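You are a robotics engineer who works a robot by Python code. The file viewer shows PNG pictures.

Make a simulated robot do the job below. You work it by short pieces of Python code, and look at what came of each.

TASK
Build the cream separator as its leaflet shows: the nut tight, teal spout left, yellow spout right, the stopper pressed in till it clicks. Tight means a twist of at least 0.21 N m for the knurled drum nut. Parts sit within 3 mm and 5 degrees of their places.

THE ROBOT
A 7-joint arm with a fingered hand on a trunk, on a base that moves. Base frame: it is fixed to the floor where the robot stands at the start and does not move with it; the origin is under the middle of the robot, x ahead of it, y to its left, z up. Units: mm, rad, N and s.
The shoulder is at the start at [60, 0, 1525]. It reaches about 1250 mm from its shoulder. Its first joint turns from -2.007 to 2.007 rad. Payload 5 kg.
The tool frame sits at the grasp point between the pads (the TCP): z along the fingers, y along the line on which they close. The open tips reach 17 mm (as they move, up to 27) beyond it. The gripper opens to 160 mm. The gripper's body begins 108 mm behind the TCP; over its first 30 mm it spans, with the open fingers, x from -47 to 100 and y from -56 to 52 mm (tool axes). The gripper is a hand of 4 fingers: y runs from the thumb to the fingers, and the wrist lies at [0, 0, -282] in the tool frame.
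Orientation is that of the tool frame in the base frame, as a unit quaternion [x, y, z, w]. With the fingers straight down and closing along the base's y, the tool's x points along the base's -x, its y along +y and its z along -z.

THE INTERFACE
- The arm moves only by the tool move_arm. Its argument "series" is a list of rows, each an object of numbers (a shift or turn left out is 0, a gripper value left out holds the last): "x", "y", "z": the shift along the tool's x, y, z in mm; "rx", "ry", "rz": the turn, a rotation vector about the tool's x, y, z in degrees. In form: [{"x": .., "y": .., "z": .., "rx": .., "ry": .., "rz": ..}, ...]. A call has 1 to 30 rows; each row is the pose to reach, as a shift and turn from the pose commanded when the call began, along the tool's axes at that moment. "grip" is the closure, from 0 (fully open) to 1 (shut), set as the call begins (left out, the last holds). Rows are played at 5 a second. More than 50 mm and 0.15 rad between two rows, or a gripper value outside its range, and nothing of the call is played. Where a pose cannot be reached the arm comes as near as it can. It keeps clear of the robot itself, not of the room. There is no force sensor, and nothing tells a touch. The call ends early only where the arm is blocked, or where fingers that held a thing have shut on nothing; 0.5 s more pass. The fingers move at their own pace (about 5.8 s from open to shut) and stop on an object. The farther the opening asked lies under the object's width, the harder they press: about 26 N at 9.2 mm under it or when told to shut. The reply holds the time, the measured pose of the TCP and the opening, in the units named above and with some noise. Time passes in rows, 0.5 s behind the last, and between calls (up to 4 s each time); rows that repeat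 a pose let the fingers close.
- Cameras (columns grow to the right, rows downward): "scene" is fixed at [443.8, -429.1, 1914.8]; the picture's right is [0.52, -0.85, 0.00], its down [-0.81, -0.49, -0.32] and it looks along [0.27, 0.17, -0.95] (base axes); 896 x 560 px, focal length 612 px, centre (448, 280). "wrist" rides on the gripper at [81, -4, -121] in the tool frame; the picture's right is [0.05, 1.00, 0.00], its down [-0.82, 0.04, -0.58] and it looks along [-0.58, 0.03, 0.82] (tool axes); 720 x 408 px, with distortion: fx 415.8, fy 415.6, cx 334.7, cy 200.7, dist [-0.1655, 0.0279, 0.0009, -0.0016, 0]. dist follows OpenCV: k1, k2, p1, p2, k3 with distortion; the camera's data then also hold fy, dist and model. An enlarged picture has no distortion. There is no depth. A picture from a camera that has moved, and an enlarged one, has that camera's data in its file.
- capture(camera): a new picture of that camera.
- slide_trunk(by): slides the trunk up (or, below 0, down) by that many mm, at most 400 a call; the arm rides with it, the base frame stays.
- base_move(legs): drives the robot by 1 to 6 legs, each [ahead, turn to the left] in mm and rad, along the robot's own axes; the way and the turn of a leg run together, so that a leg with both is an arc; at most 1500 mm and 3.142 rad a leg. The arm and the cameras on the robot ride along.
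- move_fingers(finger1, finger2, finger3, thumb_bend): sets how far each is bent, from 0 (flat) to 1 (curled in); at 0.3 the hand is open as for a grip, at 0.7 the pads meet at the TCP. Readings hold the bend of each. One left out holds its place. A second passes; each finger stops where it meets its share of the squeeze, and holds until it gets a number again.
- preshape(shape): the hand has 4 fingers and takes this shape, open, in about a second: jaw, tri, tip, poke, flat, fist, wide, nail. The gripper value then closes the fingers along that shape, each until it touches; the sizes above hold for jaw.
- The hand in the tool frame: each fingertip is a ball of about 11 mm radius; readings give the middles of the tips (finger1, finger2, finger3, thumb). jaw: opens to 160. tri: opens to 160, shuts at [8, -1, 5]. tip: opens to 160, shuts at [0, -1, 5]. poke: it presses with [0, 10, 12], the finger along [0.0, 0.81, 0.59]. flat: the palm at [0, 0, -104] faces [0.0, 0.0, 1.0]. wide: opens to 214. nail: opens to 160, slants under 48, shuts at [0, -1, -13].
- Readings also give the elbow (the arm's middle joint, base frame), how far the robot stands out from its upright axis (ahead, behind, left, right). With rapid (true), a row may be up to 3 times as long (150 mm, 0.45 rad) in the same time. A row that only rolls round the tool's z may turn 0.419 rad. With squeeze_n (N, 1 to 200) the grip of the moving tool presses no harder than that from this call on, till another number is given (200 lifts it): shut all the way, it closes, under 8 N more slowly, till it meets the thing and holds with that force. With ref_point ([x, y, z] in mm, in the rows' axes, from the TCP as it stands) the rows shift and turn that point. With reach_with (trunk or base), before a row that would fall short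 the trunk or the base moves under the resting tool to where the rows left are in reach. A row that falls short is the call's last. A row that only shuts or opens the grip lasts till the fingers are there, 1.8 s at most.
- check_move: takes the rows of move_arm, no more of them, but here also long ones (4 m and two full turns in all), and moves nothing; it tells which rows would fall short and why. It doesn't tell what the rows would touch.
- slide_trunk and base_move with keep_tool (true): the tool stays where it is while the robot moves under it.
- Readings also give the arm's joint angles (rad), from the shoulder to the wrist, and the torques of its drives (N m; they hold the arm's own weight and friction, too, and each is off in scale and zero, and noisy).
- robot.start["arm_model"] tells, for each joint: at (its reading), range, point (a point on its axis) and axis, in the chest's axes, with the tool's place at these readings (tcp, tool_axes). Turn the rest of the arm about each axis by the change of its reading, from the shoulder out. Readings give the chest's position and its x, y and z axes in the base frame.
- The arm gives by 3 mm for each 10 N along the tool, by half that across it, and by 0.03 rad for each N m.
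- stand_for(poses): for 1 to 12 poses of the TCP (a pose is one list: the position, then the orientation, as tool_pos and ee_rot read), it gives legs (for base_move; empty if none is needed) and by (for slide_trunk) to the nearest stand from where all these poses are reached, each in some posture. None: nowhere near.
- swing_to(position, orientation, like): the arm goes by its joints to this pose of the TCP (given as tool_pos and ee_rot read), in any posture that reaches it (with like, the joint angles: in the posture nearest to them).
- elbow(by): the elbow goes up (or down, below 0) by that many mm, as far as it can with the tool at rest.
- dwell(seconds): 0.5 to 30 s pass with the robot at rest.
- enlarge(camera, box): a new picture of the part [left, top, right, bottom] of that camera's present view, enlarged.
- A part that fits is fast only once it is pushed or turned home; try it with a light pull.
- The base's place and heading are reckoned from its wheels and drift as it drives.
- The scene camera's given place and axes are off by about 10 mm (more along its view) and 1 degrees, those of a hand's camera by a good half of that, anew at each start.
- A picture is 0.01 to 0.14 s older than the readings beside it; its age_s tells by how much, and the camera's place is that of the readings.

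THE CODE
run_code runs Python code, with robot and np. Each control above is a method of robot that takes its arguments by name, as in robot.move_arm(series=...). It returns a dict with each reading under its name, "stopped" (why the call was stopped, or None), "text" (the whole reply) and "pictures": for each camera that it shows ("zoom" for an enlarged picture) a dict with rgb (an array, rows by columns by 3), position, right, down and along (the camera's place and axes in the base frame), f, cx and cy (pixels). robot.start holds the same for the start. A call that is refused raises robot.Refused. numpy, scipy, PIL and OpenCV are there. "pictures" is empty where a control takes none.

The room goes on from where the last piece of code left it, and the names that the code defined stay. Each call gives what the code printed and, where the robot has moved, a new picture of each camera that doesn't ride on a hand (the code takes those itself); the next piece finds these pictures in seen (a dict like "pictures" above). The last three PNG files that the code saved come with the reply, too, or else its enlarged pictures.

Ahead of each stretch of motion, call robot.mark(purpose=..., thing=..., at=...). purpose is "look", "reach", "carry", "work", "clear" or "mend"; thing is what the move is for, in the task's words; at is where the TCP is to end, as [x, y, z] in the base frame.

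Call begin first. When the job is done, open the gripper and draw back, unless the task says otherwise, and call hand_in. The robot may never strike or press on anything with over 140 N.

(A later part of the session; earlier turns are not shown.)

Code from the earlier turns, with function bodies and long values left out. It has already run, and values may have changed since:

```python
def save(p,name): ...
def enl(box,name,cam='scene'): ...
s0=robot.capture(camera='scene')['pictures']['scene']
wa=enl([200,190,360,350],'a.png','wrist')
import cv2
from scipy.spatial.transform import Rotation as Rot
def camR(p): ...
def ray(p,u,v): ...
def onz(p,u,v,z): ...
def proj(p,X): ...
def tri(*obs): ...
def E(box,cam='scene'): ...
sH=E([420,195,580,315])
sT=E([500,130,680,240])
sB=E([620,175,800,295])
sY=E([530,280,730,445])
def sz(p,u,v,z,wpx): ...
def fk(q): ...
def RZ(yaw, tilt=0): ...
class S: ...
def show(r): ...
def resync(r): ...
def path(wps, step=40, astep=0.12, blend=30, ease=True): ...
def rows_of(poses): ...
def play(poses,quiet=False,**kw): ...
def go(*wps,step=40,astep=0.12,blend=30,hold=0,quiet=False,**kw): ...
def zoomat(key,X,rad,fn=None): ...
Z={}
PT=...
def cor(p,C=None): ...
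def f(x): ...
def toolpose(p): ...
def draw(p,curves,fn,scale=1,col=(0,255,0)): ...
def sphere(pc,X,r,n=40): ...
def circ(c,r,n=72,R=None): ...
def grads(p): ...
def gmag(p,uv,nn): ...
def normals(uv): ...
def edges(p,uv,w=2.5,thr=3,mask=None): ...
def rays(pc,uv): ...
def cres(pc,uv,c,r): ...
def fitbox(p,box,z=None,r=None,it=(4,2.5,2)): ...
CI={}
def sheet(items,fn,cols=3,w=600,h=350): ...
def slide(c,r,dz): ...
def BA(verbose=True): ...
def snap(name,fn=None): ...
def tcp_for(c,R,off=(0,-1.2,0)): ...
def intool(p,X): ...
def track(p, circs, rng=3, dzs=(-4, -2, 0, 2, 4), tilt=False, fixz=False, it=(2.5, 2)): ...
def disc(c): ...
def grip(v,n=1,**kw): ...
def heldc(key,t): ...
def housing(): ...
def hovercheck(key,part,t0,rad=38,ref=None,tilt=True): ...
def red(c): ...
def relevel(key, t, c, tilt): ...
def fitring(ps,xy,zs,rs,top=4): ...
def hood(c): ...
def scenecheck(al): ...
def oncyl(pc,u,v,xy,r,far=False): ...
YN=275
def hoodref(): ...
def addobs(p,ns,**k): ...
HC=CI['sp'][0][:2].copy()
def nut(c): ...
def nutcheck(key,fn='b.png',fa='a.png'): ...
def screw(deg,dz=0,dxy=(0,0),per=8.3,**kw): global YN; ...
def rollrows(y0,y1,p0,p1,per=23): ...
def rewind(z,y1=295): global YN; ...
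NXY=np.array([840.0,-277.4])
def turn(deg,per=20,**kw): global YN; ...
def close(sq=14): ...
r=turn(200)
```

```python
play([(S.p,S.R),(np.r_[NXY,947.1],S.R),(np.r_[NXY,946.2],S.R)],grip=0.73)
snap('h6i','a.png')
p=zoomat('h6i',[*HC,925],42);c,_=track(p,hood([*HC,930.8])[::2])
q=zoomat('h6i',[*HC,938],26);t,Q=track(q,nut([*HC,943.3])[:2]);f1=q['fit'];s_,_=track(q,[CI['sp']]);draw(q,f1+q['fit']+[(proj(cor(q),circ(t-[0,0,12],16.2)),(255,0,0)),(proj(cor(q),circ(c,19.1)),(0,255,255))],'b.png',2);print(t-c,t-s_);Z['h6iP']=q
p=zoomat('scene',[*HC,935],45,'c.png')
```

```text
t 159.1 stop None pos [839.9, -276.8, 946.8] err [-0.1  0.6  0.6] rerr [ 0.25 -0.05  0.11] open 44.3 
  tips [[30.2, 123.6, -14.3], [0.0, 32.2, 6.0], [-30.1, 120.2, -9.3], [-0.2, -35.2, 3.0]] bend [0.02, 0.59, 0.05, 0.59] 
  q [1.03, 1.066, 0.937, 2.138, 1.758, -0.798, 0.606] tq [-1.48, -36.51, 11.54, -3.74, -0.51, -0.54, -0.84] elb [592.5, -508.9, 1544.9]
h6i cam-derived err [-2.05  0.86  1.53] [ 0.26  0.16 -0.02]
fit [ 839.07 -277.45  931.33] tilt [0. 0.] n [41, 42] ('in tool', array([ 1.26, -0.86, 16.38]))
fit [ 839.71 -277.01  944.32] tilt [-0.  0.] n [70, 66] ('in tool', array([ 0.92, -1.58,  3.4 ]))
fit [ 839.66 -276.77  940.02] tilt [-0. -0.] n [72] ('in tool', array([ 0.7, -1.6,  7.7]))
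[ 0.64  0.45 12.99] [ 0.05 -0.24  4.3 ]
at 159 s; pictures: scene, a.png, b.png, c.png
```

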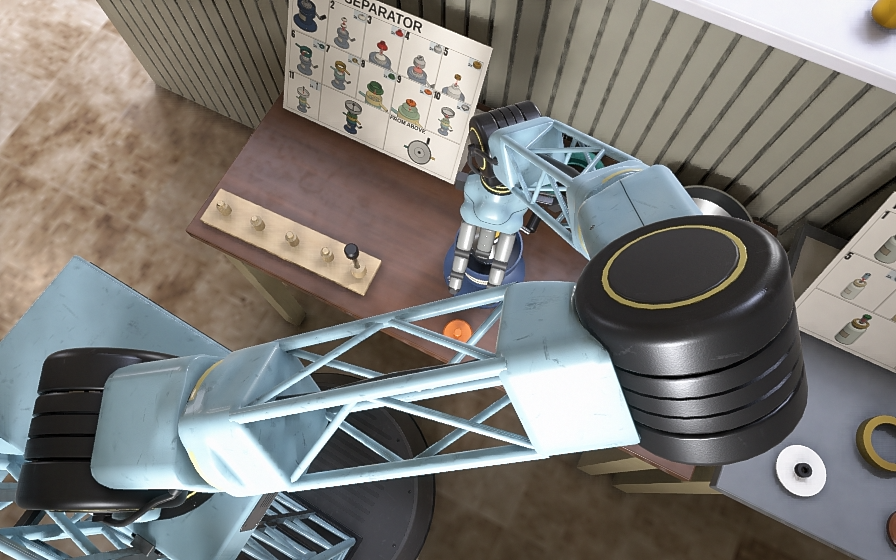

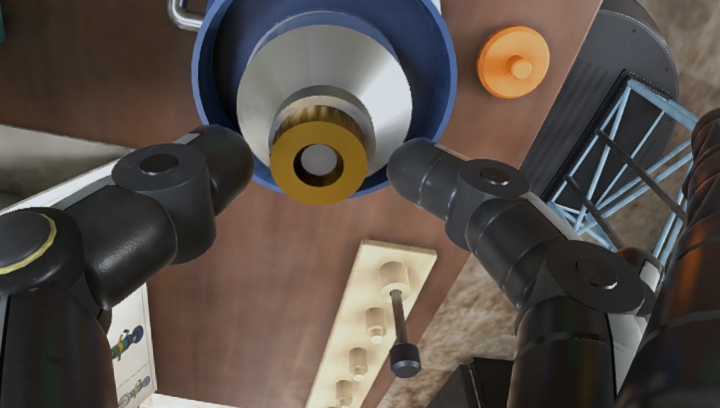

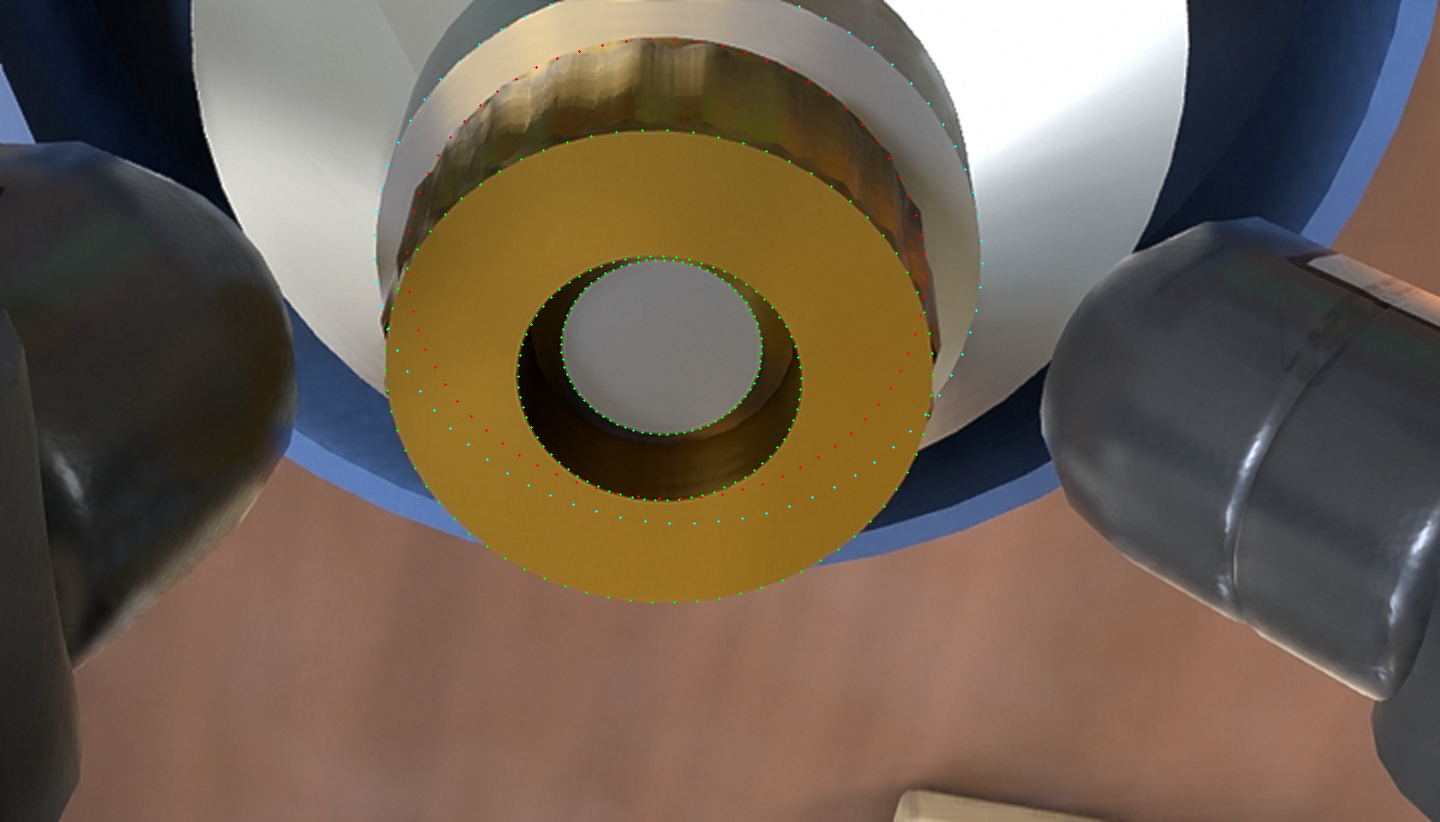

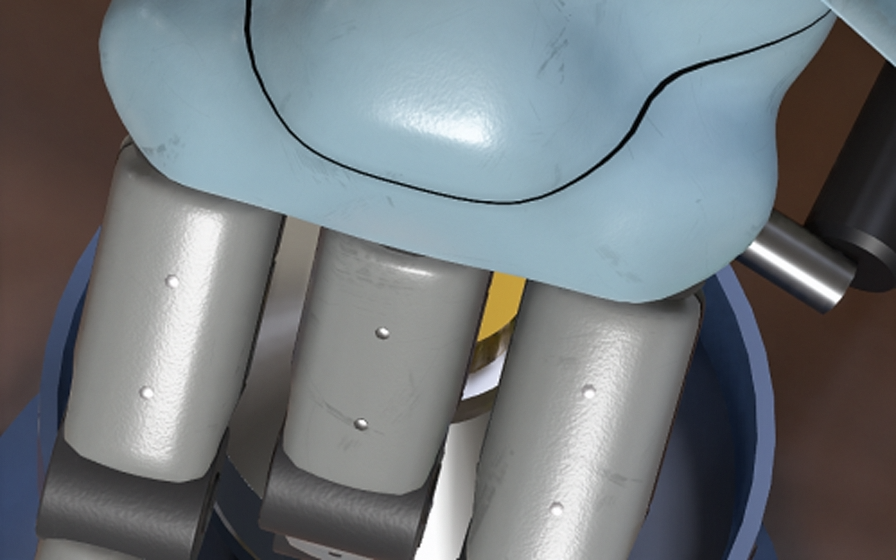

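```python
pn=S.p+S.R.apply([0.7,-0.8,1.6]);NXY=pn[:2].copy();print(NXY)
r=play([(pn,S.R)]*7,grip=1,squeeze_n=22)
ims=[]
def knurl(key):
    snap(key);q=E([255,75,395,215],'wrist');q['key']=key;t,Q=track(q,nut(heldc(key,[0,0,2]))[:2]);ims.append(q);Z[key+'K']=q;q['t']=t
knurl('k0')
for i in range(3):
    r=turn(15,per=8);knurl('k%d'%(i+1))
    if r['joint torques'][6]+0.845>0.3: break
sheet(ims,'a.png',cols=2,w=720,h=411)
```

```text
[ 840.95 -277.87]
t 161.0 stop None pos [842.0, -276.6, 944.8] err [1.05 1.27 0.2 ] rerr [ 0.25 -0.05  0.11] open 26.6 
  tips [[30.6, 103.0, 0.7], [0.7, 22.3, 5.1], [-29.4, 105.7, -0.5], [-0.5, -24.1, 3.1]] bend [0.2, 0.65, 0.17, 0.63] 
  q [1.028, 1.075, 0.939, 2.133, 1.751, -0.803, 0.609] tq [-1.6, -37.81, 12.91, -4.68, -0.71, -0.45, -0.89] elb [591.9, -508.6, 1540.2]
k0 cam-derived err [-0.63  0.39 -0.1 ] [ 0.2   0.08 -0.03]
fit [ 840.86 -277.95  943.95] tilt [-0. -0.] n [51, 66] ('in tool', array([ 0.6 , -0.4 ,  0.55]))
yaw 90 t 161.9 err [1.25 1.07 0.58] rerr [0.16 0.16 0.73] tq [-0.51, -38.43, 11.31, -4.56, -0.01, -0.88, -0.24] q7 0.853 tips [-0.7, 22.7, 6.1] [0.3, -25.5, 3.4]
k1 cam-derived err [-0.56  1.65  0.63] [0.3  0.21 0.61]
fit [ 840.6  -276.66  944.45] tilt [-0.  0.] n [51, 64] ('in tool', array([ 0.45, -0.21,  0.7 ]))
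at 162 s; pictures: scene, a.png
```

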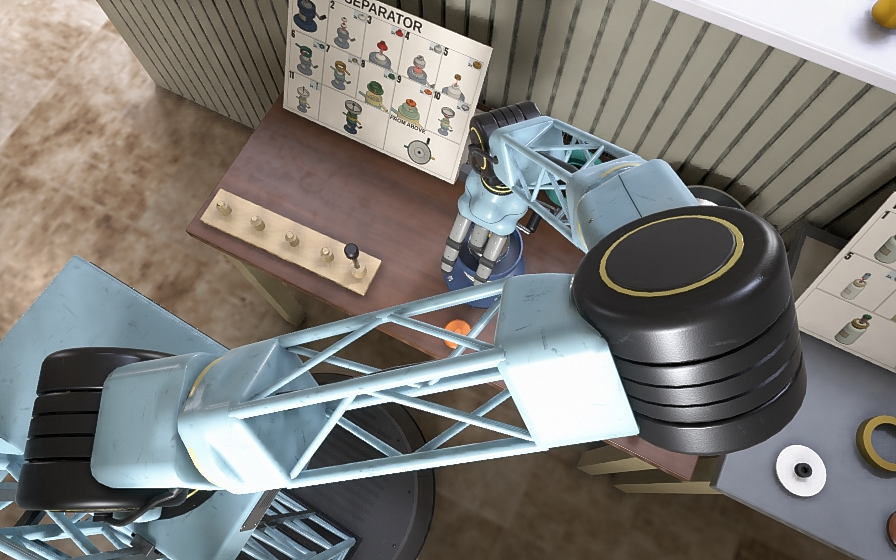

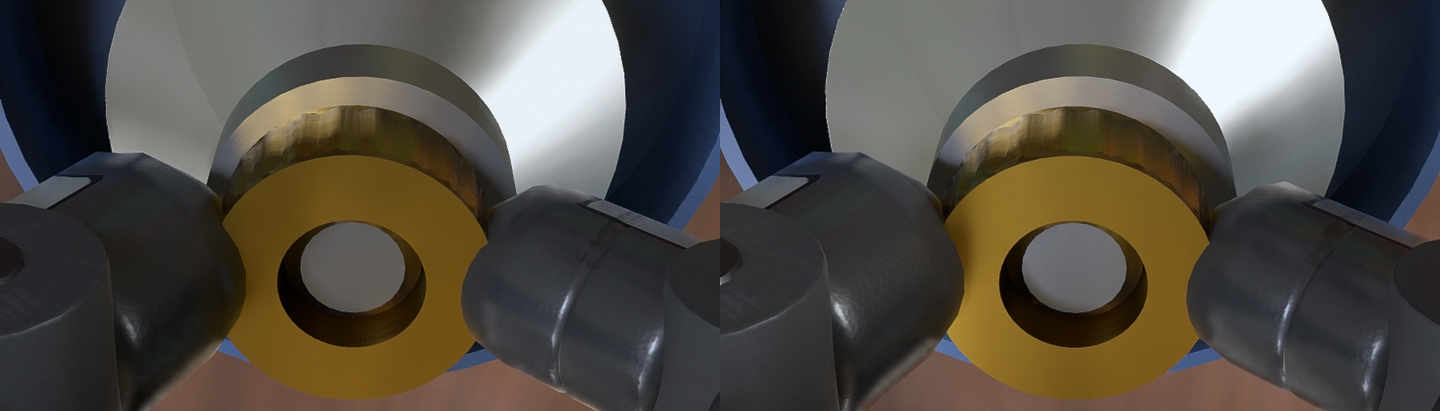

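```python
def unwrap(q,t,r=16.2,a0=-150,a1=-20):
    A=np.radians(np.arange(a0,a1,0.1));zz=np.arange(2,-15,-0.1);AA,ZZ=np.meshgrid(A,zz)
    uv=proj(cor(q),np.c_[t[0]+r*np.cos(AA).ravel(),t[1]+r*np.sin(AA).ravel(),t[2]+ZZ.ravel()]).reshape(*AA.shape,2).astype(np.float32)
    return np.clip(cv2.remap(q['rgb'],uv[...,0],uv[...,1],cv2.INTER_CUBIC)*1.8,0,255).astype(np.uint8)
save(np.vstack([unwrap(Z['h6iP'],np.array([839.71,-277.01,944.32]))]+[unwrap(Z[k],Z[k]['t']) for k in('k0K','k1K')]),'a.png')
```

```text
at 162 s; pictures: a.png
```

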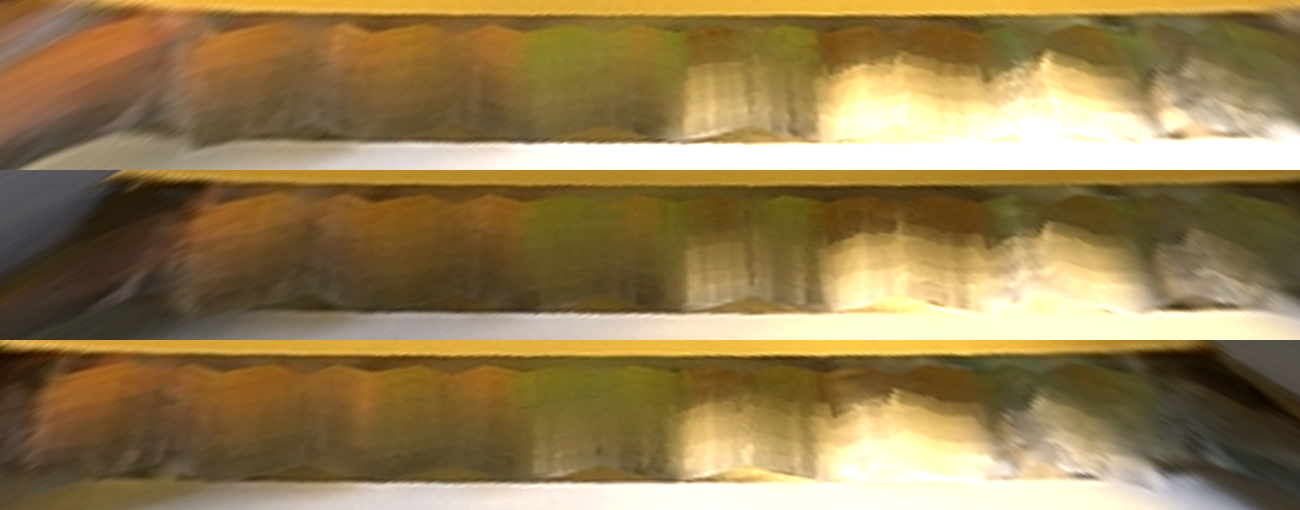

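```python
bR=tri(*[(cor(p),u,v) for p,u,v in PT['boltR']]);bL=tri(*[(cor(p),u,v) for p,u,v in PT['boltL']]);print(bR,bL)
def ang(a,b): return np.degrees(np.arctan2(b[1]-a[1],b[0]-a[0]))
print('bolts',ang(bR[0],bL[0]),ang(onz(cor(sH),433,491,755),onz(cor(sH),215,387,755)))
print('table',ang(onz(cor(s0),692,477,742),onz(cor(s0),187,231,742)))
e=tri((cor(sH),583,175),(cor(Z['n0C']),404,117),(cor(Z['p2H']),155,252));print('crank end',e)
zc=e[0][2];print('crank',ang(onz(cor(Z['n0C']),383,128,zc),onz(cor(Z['n0C']),243,205,zc)),ang(onz(cor(sH),591,160,zc),onz(cor(sH),638,62,zc)))
p=E([370,95,490,170])
src=np.float32([[149,142],[672,372],[606,600],[101,410]])
q=E([375,105,495,190]);save(q,'c.png')
sheet([Z['n0T'],Z['h6Y'],Z['h6T'],Z['h6C']],'a.png',cols=2,w=720,h=411);Z['sTop']=q;q['key']='scene'
```

```text
(array([ 793.81, -332.9 ,  756.07]), [0.26, 0.35, 0.37, 0.35]) (array([ 786.2 , -230.45,  753.89]), [0.47, 0.41, 0.31, 0.64])
bolts 94.25050331552936 94.34036210438161
table 94.8441697249779
crank end (array([ 938.5 , -320.59,  788.49]), [0.33, 0.11, 0.25])
crank 4.333814639678423 5.204472545210538
at 162 s; pictures: c.png, a.png
```

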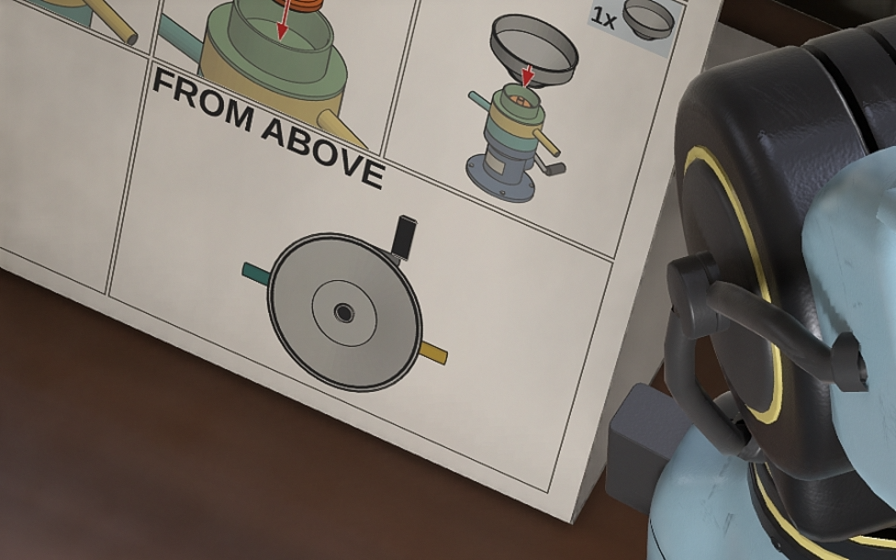

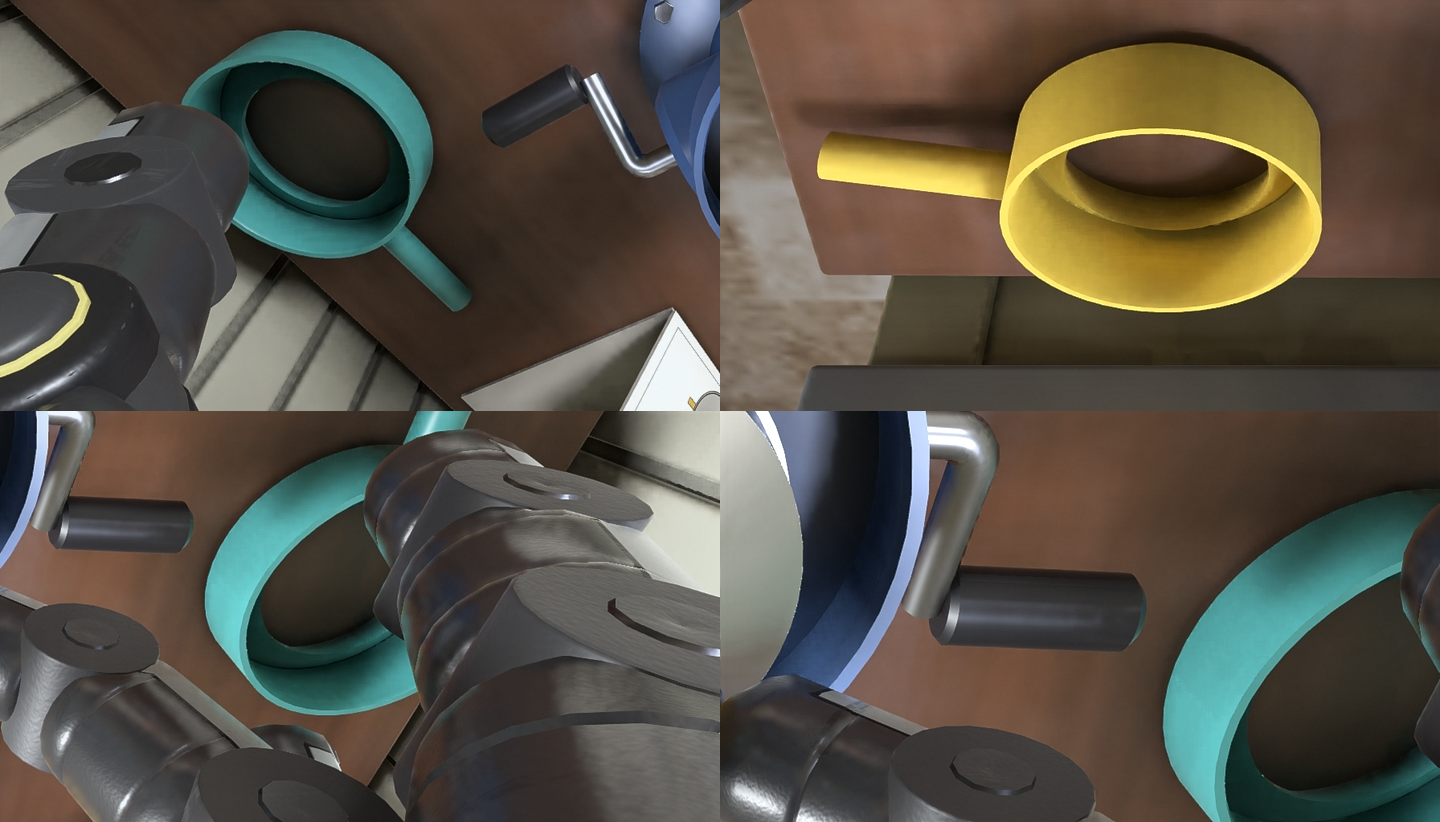

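```python
M=cv2.getPerspectiveTransform(np.float32([[152,59],[612,262],[548,493],[110,295]]),np.float32([[0,0],[760,0],[760,440],[0,440]]))
save(cv2.warpPerspective(Z['sTop']['rgb'],M,(760,440)),'a.png')
tt=tri((cor(sT),78,127),(cor(Z['n0T']),462,302),(cor(Z['p2T']),602,177),(cor(Z['p1H']),479,258));print('teal tip',tt,ang(CI['to'][0],tt[0]),np.linalg.norm((tt[0]-CI['to'][0])[:2]))
ty=tri((cor(sY),474,530),(cor(Z['h6Y']),103,155),(cor(wa),402,129));print('yellow tip',ty,ang(CI['yo'][0],ty[0]),np.linalg.norm((ty[0]-CI['yo'][0])[:2]))
print('teal inner',fitring([sT,Z['p2T'],Z['n0T']],CI['to'][0][:2],np.arange(740,775,1),np.arange(36,48,.5),6))
print('yel inner',fitring([sY,Z['p2Y'],Z['h6Y']],CI['yo'][0][:2],np.arange(740,775,1),np.arange(36,48,.5),6))
print('wall',onz(cor(sT),520,136,742),onz(cor(sT),315,52,742),onz(cor(sT),735,230,742),onz(cor(sB),764,258,742))
print('leaflet',onz(cor(s0),455,183,742),onz(cor(s0),492,113,742))
```

```text
teal tip (array([1095.87, -206.14,  760.36]), [0.96, 0.23, 0.83, 0.24]) 93.85519581777871 135.36130748761843
yellow tip (array([ 699.48, -680.79,  759.4 ]), [0.53, 0.52, 0.06]) -177.07293984808732 135.8447348270639
teal inner [(np.float64(3.35), 762.0, 41.0), (np.float64(3.15), 763.0, 41.0), (np.float64(3.07), 763.0, 40.5), (np.float64(3.02), 762.0, 41.5), (np.float64(3.01), 760.0, 40.5), (np.float64(2.97), 760.0, 40.0)]
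yel inner [(np.float64(3.27), 761.0, 40.5), (np.float64(3.27), 760.0, 40.0), (np.float64(3.26), 760.0, 40.5), (np.float64(3.21), 759.0, 40.5), (np.float64(3.2), 763.0, 40.5), (np.float64(3.2), 761.0, 40.0)]
wall [1202.43 -370.19  742.  ] [1193.35 -274.45  742.  ] [1209.16 -469.84  742.  ] [1231.87 -756.09  742.  ]
leaflet [ 978.65 -126.94  742.  ] [1170.43 -108.12  742.  ]
at 162 s; pictures: a.png
```

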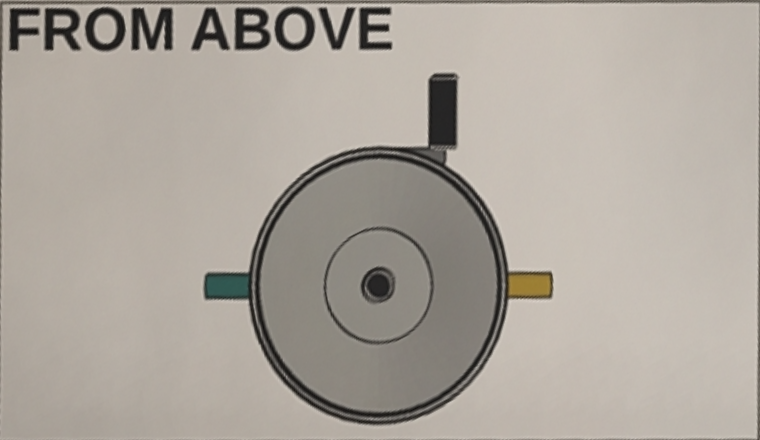

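```python
robot.mark(purpose='clear',thing='drum nut',at=[*NXY,985])
r=robot.preshape(shape='jaw');show(r)
snap('k2');q=E([255,75,395,215],'wrist');q['key']='k2';t,Q=track(q,nut([*HC,944])[:2]);q['t']=t;Z['k2K']=q
save(np.vstack([unwrap(Z[k],Z[k]['t']) for k in('k1K','k2K')]),'c.png')
def ring(c): c=np.array(c,float);return [(c,62.05),(c,58.88)]
R=RZ(50);g=tcp_for([1104.6,-341.4,779],R,(0,-0.8,0))
robot.mark(purpose='reach',thing='teal spout',at=g.tolist())
go(([*NXY,985],RZ(85),30),([985,-320,965],RZ(60),40),(g+[-4,0,75],R,35),(g+[0,0,40],R,25),blend=35,grip=0.10)
snap('g7a','a.png')
p=zoomat('g7a',CI['to'][0],68);t,Q=track(p,ring(CI['to'][0]));draw(p,p['fit'],'b.png');Z['g7aP']=p
```

```text
t 162.8 stop None pos [842.1, -276.7, 945.3] err [1.15 1.17 0.78] rerr [ 0.16  0.16 -0.24] open 159.9 
  tips [[29.7, 91.2, 5.8], [0.1, 88.3, 6.9], [-30.5, 91.5, 6.3], [0.3, -87.4, 7.2]] bend [0.3, 0.31, 0.3, 0.31] 
  q [1.018, 1.061, 0.922, 2.131, 1.765, -0.784, 0.867] tq [-1.44, -37.23, 11.43, -3.57, -0.59, -0.39, -0.82] elb [593.8, -505.0, 1547.5]
k2 cam-derived err [-0.03 -0.6  -0.73] [ 0.2   0.1  -0.17]
fit [ 841.22 -278.44  942.42] tilt [-0. -0.] n [72, 67] ('in tool', array([-0.03, -0.3 ,  1.36]))
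t 165.8 stop None pos [1103.9, -340.9, 818.7] err [-0.09 -0.01 -0.3 ] rerr [ 0.15 -0.06 -0.05] open 142.9 
  tips [[29.4, 82.3, 6.1], [0.6, 82.1, 6.4], [-30.3, 81.9, 6.2], [-0.2, -84.2, 3.8]] bend [0.34, 0.34, 0.34, 0.34] 
  q [0.696, 1.443, 0.824, 1.237, 2.011, -0.932, 1.047] tq [-1.57, -51.11, 11.94, -6.5, -0.52, -0.49, -0.84] elb [731.9, -437.3, 1358.3]
g7a cam-derived err [-0.33  0.19 -1.58] [ 0.3  -0.09 -0.1 ]
fit [1105.11 -340.97  786.42] tilt [-0. -0.] n [62, 67] ('in tool', array([-0.58, -1.35, 31.  ]))
at 166 s; pictures: scene, c.png, a.png, b.png
```

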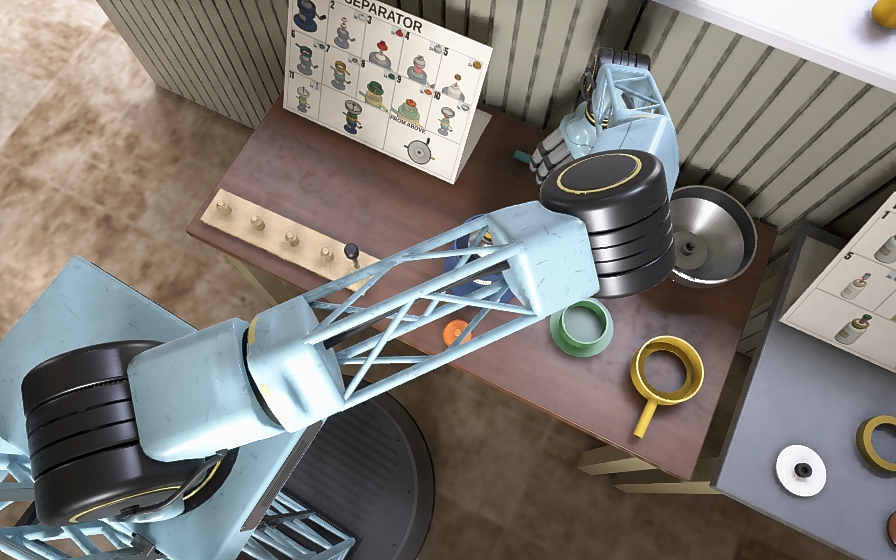

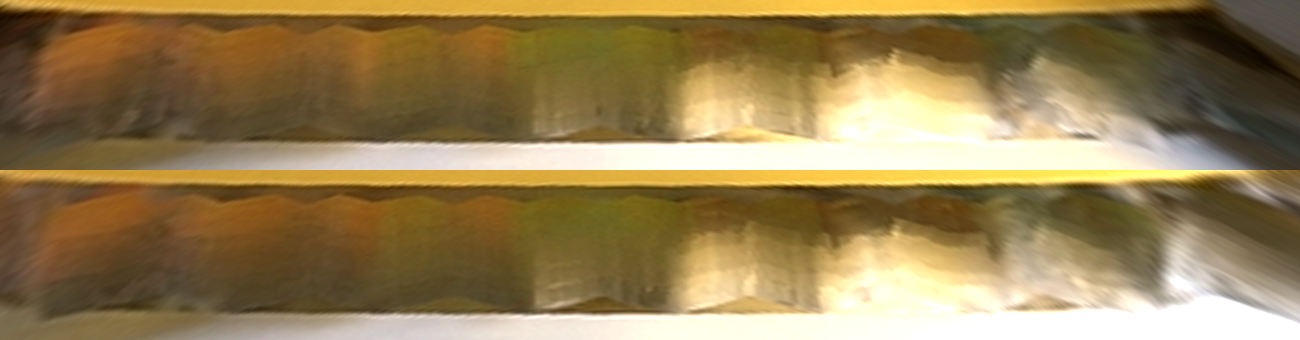

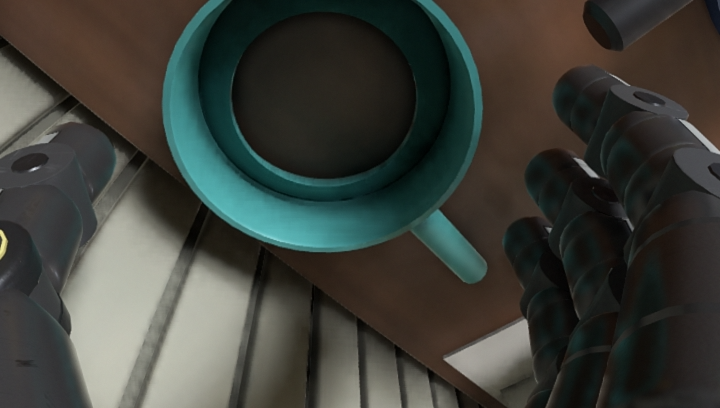

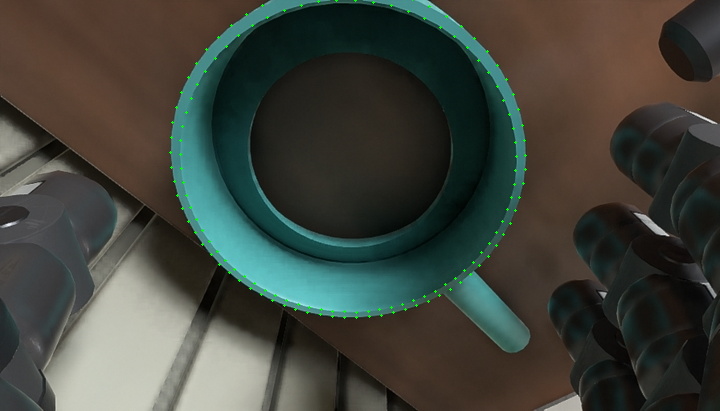

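```python
go((S.p+S.R.apply([-0.5,-0.7,38.5]),None,14),quiet=True)
grip(1,n=3,squeeze_n=15)
snap('g7b')
robot.mark(purpose='carry',thing='teal spout',at=[*HC,907])
p0=S.p.copy()
p=zoomat('g7b',CI['to'][0],68);t,Q=track(p,ring(CI['to'][0]),tilt=True);tin=intool(p,t);assert Q.magnitude()<0.04
h=tcp_for([HC[0]-0.3,HC[1]-0.2,0],RZ(50.6),(tin[0],tin[1],0));h[2]=930
go((p0+[0,0,12],None,12),(p0+[-15,0,85],None,30),([985,-315,1000],None,40),([h[0],h[1],1005],RZ(50.6),40),([h[0],h[1],986],None,18),blend=35)
snap('h7','a.png')
p=zoomat('h7',heldc('h7',tin),68);t,Q=track(p,ring(heldc('h7',tin)),tilt=True);draw(p,p['fit'],'b.png');Z['h7P']=p
p=zoomat('h7',[*HC,915],55);c,_=track(p,nut([*HC,943.6])[:2]+[([*HC,902.4],36.1),([*HC,930.8],19.1)]);draw(p,p['fit'],'c.png');print(c-t)
```

```text
t 169.7 stop None pos [1104.8, -340.5, 779.7] err [-0.04  0.45 -0.8 ] rerr [ 0.2  -0.16  0.05] open 110.3 
  tips [[30.0, 62.2, 5.8], [-0.2, 69.9, 5.7], [-29.9, 63.7, 6.5], [-0.6, -73.5, 4.2]] bend [0.44, 0.4, 0.44, 0.41] 
  q [0.679, 1.499, 0.806, 1.19, 1.995, -0.906, 1.038] tq [-1.73, -51.74, 11.56, -6.89, -0.57, -0.4, -0.82] elb [739.0, -429.3, 1329.7]
g7b cam-derived err [-0.4  -0.94 -0.36] [ 0.17 -0.16 -0.13]
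fit [1105.89 -343.31  787.12] tilt [-0.66 -0.24] n [59, 67] ('in tool', array([ 0.12, -2.02, -6.99]))
t 173.6 stop None pos [839.8, -276.1, 985.2] err [ 1.05  0.43 -0.8 ] rerr [ 0.01  0.26 -0.19] open 110.1 
  tips [[30.0, 62.2, 5.8], [-0.2, 69.9, 5.7], [-29.9, 63.7, 6.5], [-0.5, -73.7, 3.4]] bend [0.44, 0.4, 0.44, 0.41] 
  q [0.986, 0.929, 0.892, 2.15, 1.923, -0.728, 1.466] tq [-1.73, -35.79, 10.31, -5.35, -0.48, -0.52, -0.81] elb [587.8, -468.0, 1604.2]
h7 cam-derived err [0.17 0.   0.63] [-0.08  0.22 -0.27]
fit [ 840.43 -277.9   993.66] tilt [-0.98  0.24] n [59, 62] ('in tool', array([ 0.11, -2.03, -7.04]))
fit [ 840.56 -278.6   944.75] tilt [-0.  0.] n [68, 72, 34, 23] ('in tool', array([ 0.4 , -2.68, 41.87]))
[  0.13  -0.7  -48.91]
at 174 s; pictures: scene, a.png, b.png, c.png
```

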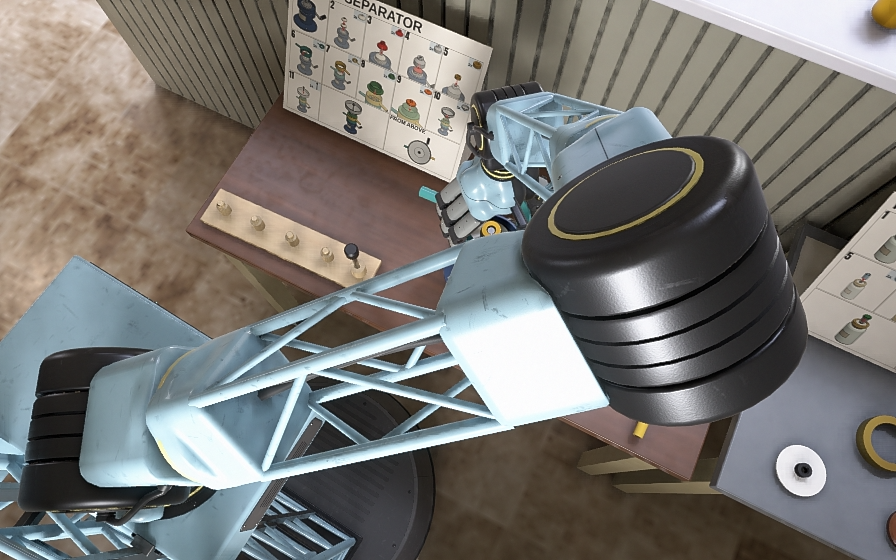

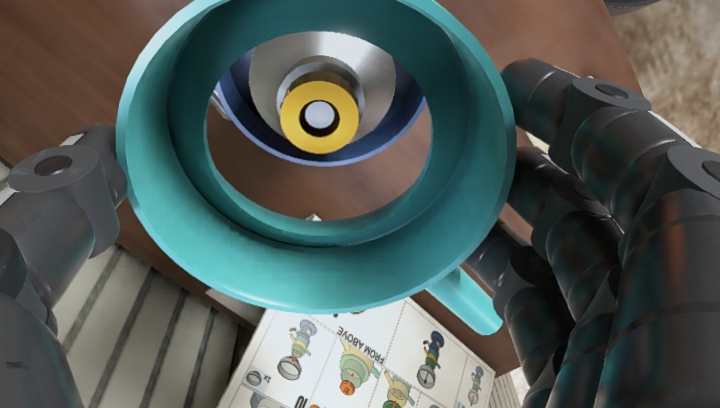

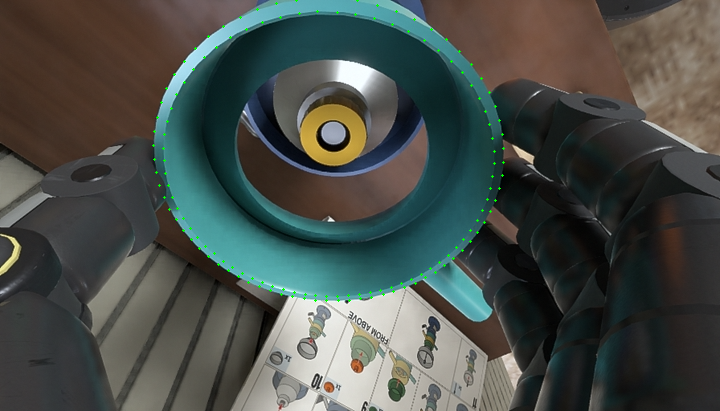

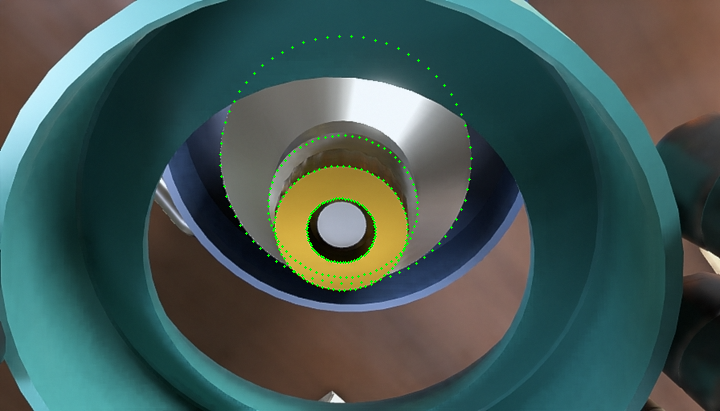

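```python
def spout(p,t,Q,a0,rng=8):
    # azimuth of the spout from its two silhouette lines
    pc=cor(p);out=[]
    for a in np.arange(a0-rng,a0+rng,0.2):
        u=np.array([np.cos(np.radians(a)),np.sin(np.radians(a)),0]);s=np.linspace(70,133,30);A=t+Q.apply(np.outer(s,u)+np.outer(-26.5+(135.5-s)*0.135,[0,0,1]))
        ax=A[-1]-A[0];n=np.cross(ax,A[15]-pc['position']);n/=np.linalg.norm(n);sc=0;L=[]
        for sg in(1,-1):
            uv=proj(pc,A+sg*9*n);d=uv[-1]-uv[0];nn=np.tile(np.array([d[1],-d[0]])/np.linalg.norm(d),(30,1));sc+=np.sqrt(np.minimum(gmag(p,uv,nn),25)).mean();L.append(uv)
        out.append((sc,a,L))
    b=max(out,key=lambda o:o[0]);p['sp']=b[2];print('spout',round(b[1],1),round(b[0],2));return b[1]
spout(sT,CI['to'][0],Rot.identity(),94);spout(Z['g7aP'],np.array([1105.11,-340.97,786.42]),Rot.identity(),94)
a1=spout(Z['h7P'],t,Q,94.5)
p=zoomat('scene',t+[0,90,-20],60);a2=spout(p,t-[0,0,1],Q,94.5);draw(p,p['sp'],'c.png')
assert abs(a1-94.5)<2.5
pn,Rn=relevel('h7',t,t+[0.35,-0.3,0],[-0.8,0.2]);Rn=Rot.from_euler('z',np.clip(94.5-(a1+a2)/2,-1.5,1.5),degrees=True)*Rn;xy=pn[:2]
go(([*xy,950],Rn,18),([*xy,920],None,12),([*xy,907.3],None,4),blend=0)
snap('h7b','a.png')
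p=zoomat('h7b',heldc('h7b',tin),68);t,Q=track(p,ring(heldc('h7b',tin)),tilt=True);f1=p['fit'];c,_=track(p,nut([*HC,943.6])[:2]);spout(p,t,Q,94.5);draw(p,f1+p['fit']+p['sp'],'b.png');print(c-t)
```

```text
spout 94.0 8.07
spout 93.6 8.83
spout 93.7 8.06
spout 93.5 5.52
t 175.6 stop None pos [839.7, -276.3, 908.3] err [0.58 0.43 1.  ] rerr [-0.03  0.18 -0.32] open 111.2 
  tips [[30.0, 62.2, 5.8], [-0.2, 69.9, 5.7], [-29.9, 63.7, 6.5], [0.0, -73.8, 4.3]] bend [0.44, 0.4, 0.44, 0.41] 
  q [0.916, 1.047, 0.771, 2.115, 1.761, -0.649, 1.559] tq [-1.57, -36.4, 9.94, -2.71, -0.35, -0.36, -0.85] elb [625.0, -475.3, 1547.4]
h7b cam-derived err [ 0.49 -0.51 -0.71] [ 0.08  0.12 -0.37]
fit [ 840.88 -278.58  913.62] tilt [-0.21  0.02] n [61, 68] ('in tool', array([ 0.15, -1.76, -7.05]))
fit [ 840.67 -278.99  942.85] tilt [-0. -0.] n [72, 55] ('in tool', array([  0.23,  -1.6 , -36.28]))
spout 94.5 8.03
[-0.21 -0.42 29.23]
at 176 s; pictures: scene, c.png, a.png, b.png
```

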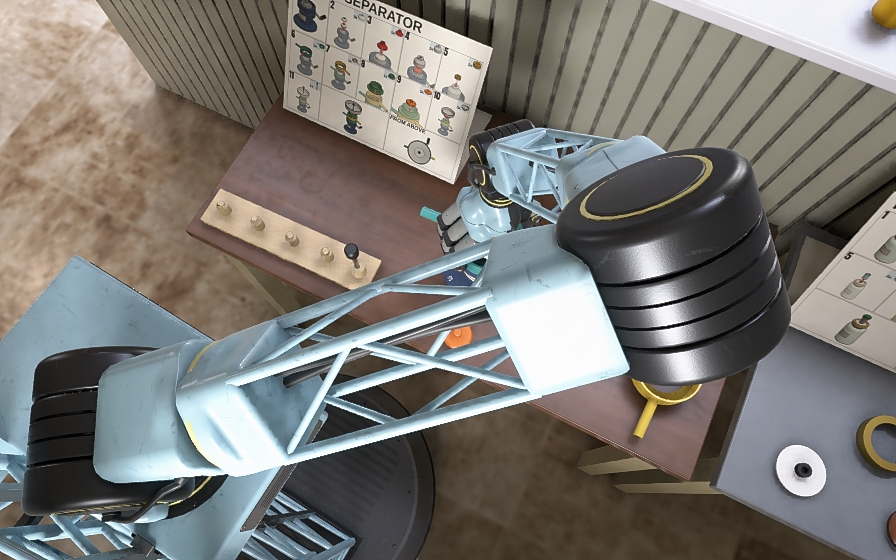

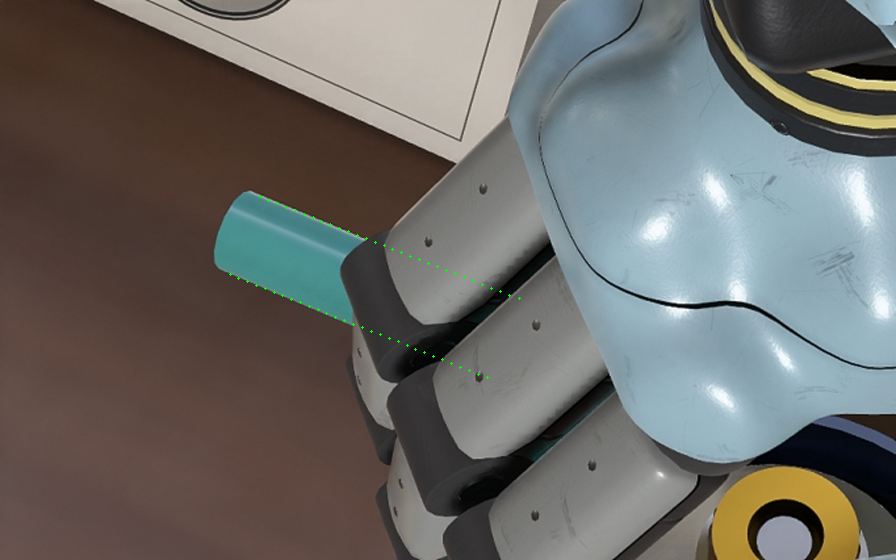

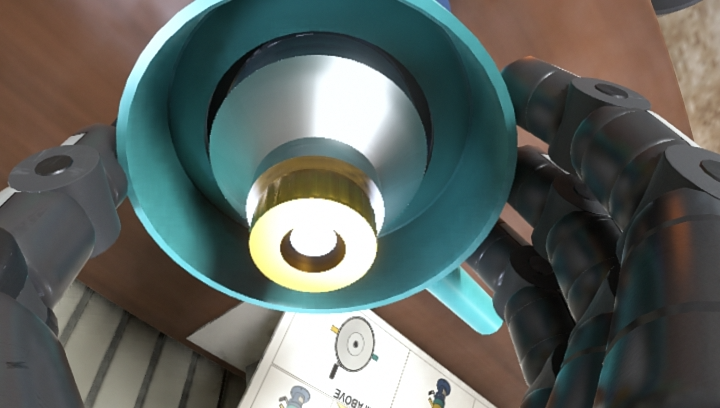

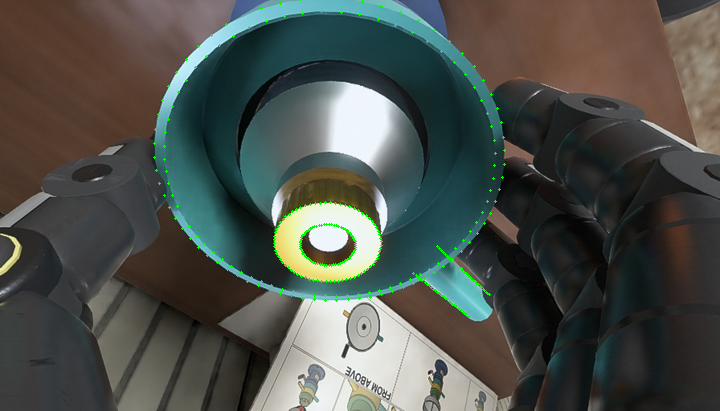

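```python
robot.mark(purpose='clear',thing='teal spout',at=[*xy,985])
grip(0.10,quiet=True)
R=RZ(10);g=tcp_for([834.8,-674,779],R,(0,-1.2,0))
robot.mark(purpose='reach',thing='yellow spout',at=g.tolist())
go(([*xy,995],None,30),([g[0],-520,985],RZ(25),45),(g+[0,0,110],R,40),(g+[0,0,40],R,28),blend=30)
snap('g8a','a.png')
p=zoomat('g8a',CI['yo'][0],68);t,Q=track(p,ring(CI['yo'][0]));draw(p,p['fit'],'b.png');Z['g8aP']=p
p2=zoomat('scene',[HC[0],HC[1]+20,905],100);t2,Q2=track(p2,ring([*HC,914.6]),fixz=True,dzs=(0,));spout(p2,t2,Q2,94.5);draw(p2,p2['fit']+p2['sp'],'c.png')
```

```text
t 181.1 stop None pos [835.6, -672.9, 818.5] err [ 1.01 -0.08 -0.5 ] rerr [-0.09 -0.24  0.21] open 143.5 
  tips [[29.5, 82.1, 5.9], [-0.5, 82.2, 5.9], [-29.7, 81.8, 6.3], [-0.1, -84.1, 4.1]] bend [0.34, 0.34, 0.34, 0.34] 
  q [1.257, 1.311, 0.684, 1.484, 2.054, -0.757, 1.292] tq [-1.01, -48.06, 10.46, -6.82, -0.58, -0.44, -0.84] elb [510.5, -598.4, 1418.0]
g8a cam-derived err [-0.2   0.45 -1.06] [-0.01 -0.18 -0.04]
fit [ 834.09 -673.77  785.76] tilt [-0.  0.] n [62, 66] ('in tool', array([ 0.64, -1.31, 32.18]))
fit [ 840.48 -277.31  914.6 ] tilt [-0.  0.] n [72, 72] 
spout 94.5 8.75
at 181 s; pictures: scene, a.png, b.png, c.png
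```

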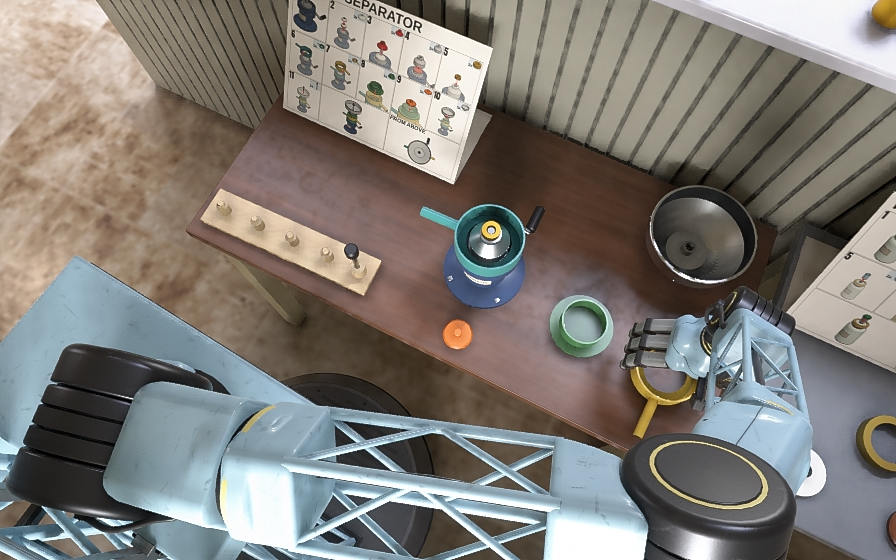

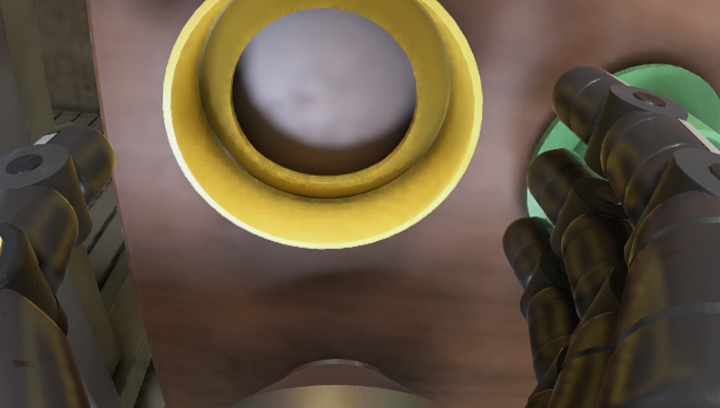

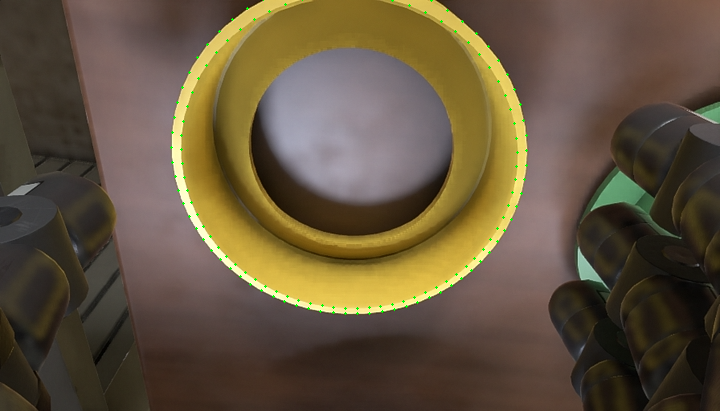

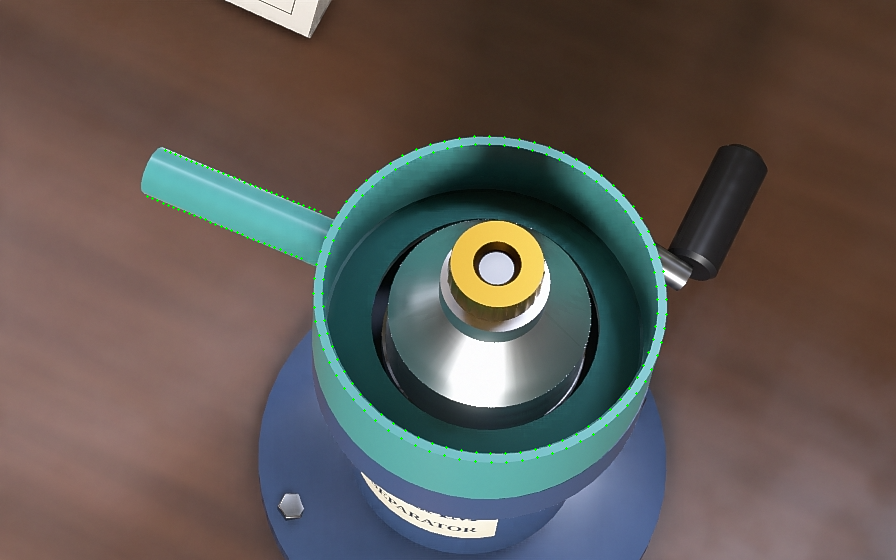

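```python
p=zoomat('scene',CI['yo'][0]+[-90,0,-20],60);ay=spout(p,CI['yo'][0],Rot.identity(),183)
go((S.p+S.R.apply([0.5,0.3,39.5]),None,14),quiet=True)
grip(1,n=3,squeeze_n=15)
snap('g8b')
robot.mark(purpose='carry',thing='yellow spout',at=[*HC,945])
p0=S.p.copy()
p=zoomat('g8b',CI['yo'][0],68);t,Q=track(p,ring(CI['yo'][0]),tilt=True);tin=intool(p,t);assert Q.magnitude()<0.04
p=zoomat('scene',CI['yo'][0]+[-90,0,-20],60);ay2=spout(p,t,Q,183)
YY=10+274.5-ay;h=tcp_for([HC[0]-0.3,HC[1]+0.1,0],RZ(YY),(tin[0],tin[1],0))
go((p0+[0,0,12],None,12),(p0+[0,5,85],None,30),([838,-440,1003],RZ(70),40),([h[0],h[1],1005],RZ(YY),40),([h[0],h[1],970],None,18),blend=35)
snap('h8','a.png')
p=zoomat('h8',heldc('h8',tin),68);t,Q=track(p,ring(heldc('h8',tin)),tilt=True);f1=p['fit'];Z['h8P']=p
q=zoomat('h8',[*HC,940],30);c,_=track(q,nut([*HC,943.8])[:2]+[CI['sp']]);print(c-t);draw(p,f1,'b.png')
p=zoomat('scene',t+[0,-50,-20],90);a2=spout(p,t,Q,274.5);draw(p,p['sp'],'c.png')
```

```text
spout 182.8 8.04
t 184.8 stop None pos [834.1, -672.0, 779.6] err [0.05 0.61 0.1 ] rerr [ 0.02 -0.23  0.21] open 111.1 
  tips [[30.6, 62.4, 7.0], [0.0, 68.0, 6.9], [-30.3, 62.7, 5.8], [0.0, -72.5, 4.3]] bend [0.44, 0.41, 0.44, 0.41] 
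  q [1.239, 1.37, 0.658, 1.442, 2.033, -0.728, 1.293] tq [-1.24, -47.91, 10.52, -6.9, -0.53, -0.53, -0.9] elb [517.5, -602.0, 1390.6]
g8b cam-derived err [ 0.48 -0.26  0.17] [ 0.1  -0.39  0.  ]
fit [ 834.93 -674.59  787.09] tilt [-0.15 -0.13] n [62, 63] ('in tool', array([-0.16, -1.75, -7.41]))
spout 182.0 6.41
t 189.3 stop None pos [838.3, -278.5, 969.2] err [-0.24 -0.38 -0.8 ] rerr [ 0.18 -0.14 -0.09] open 110.1 
  tips [[30.3, 61.2, 5.7], [0.0, 68.0, 6.9], [-30.4, 60.5, 5.8], [0.4, -74.3, 3.6]] bend [0.44, 0.41, 0.44, 0.41] 
  q [1.061, 1.045, 0.986, 2.15, 1.785, -0.826, 0.649] tq [-1.42, -36.54, 12.4, -4.21, -0.62, -0.38, -0.82] elb [576.8, -513.8, 1555.5]
h8 cam-derived err [-1.91  0.22  0.74] [ 0.3  -0.18 -0.15]
fit [ 838.59 -277.36  978.23] tilt [ 0.1  -0.35] n [58, 68] ('in tool', array([-0.17, -2.05, -7.48]))
fit [ 839.5  -277.64  945.1 ] tilt [ 0. -0.] n [70, 72, 72] ('in tool', array([ 0.43, -2.76, 25.65]))
[  0.92  -0.27 -33.12]
spout 273.9 9.19
at 189 s; pictures: scene, a.png, b.png, c.png
```

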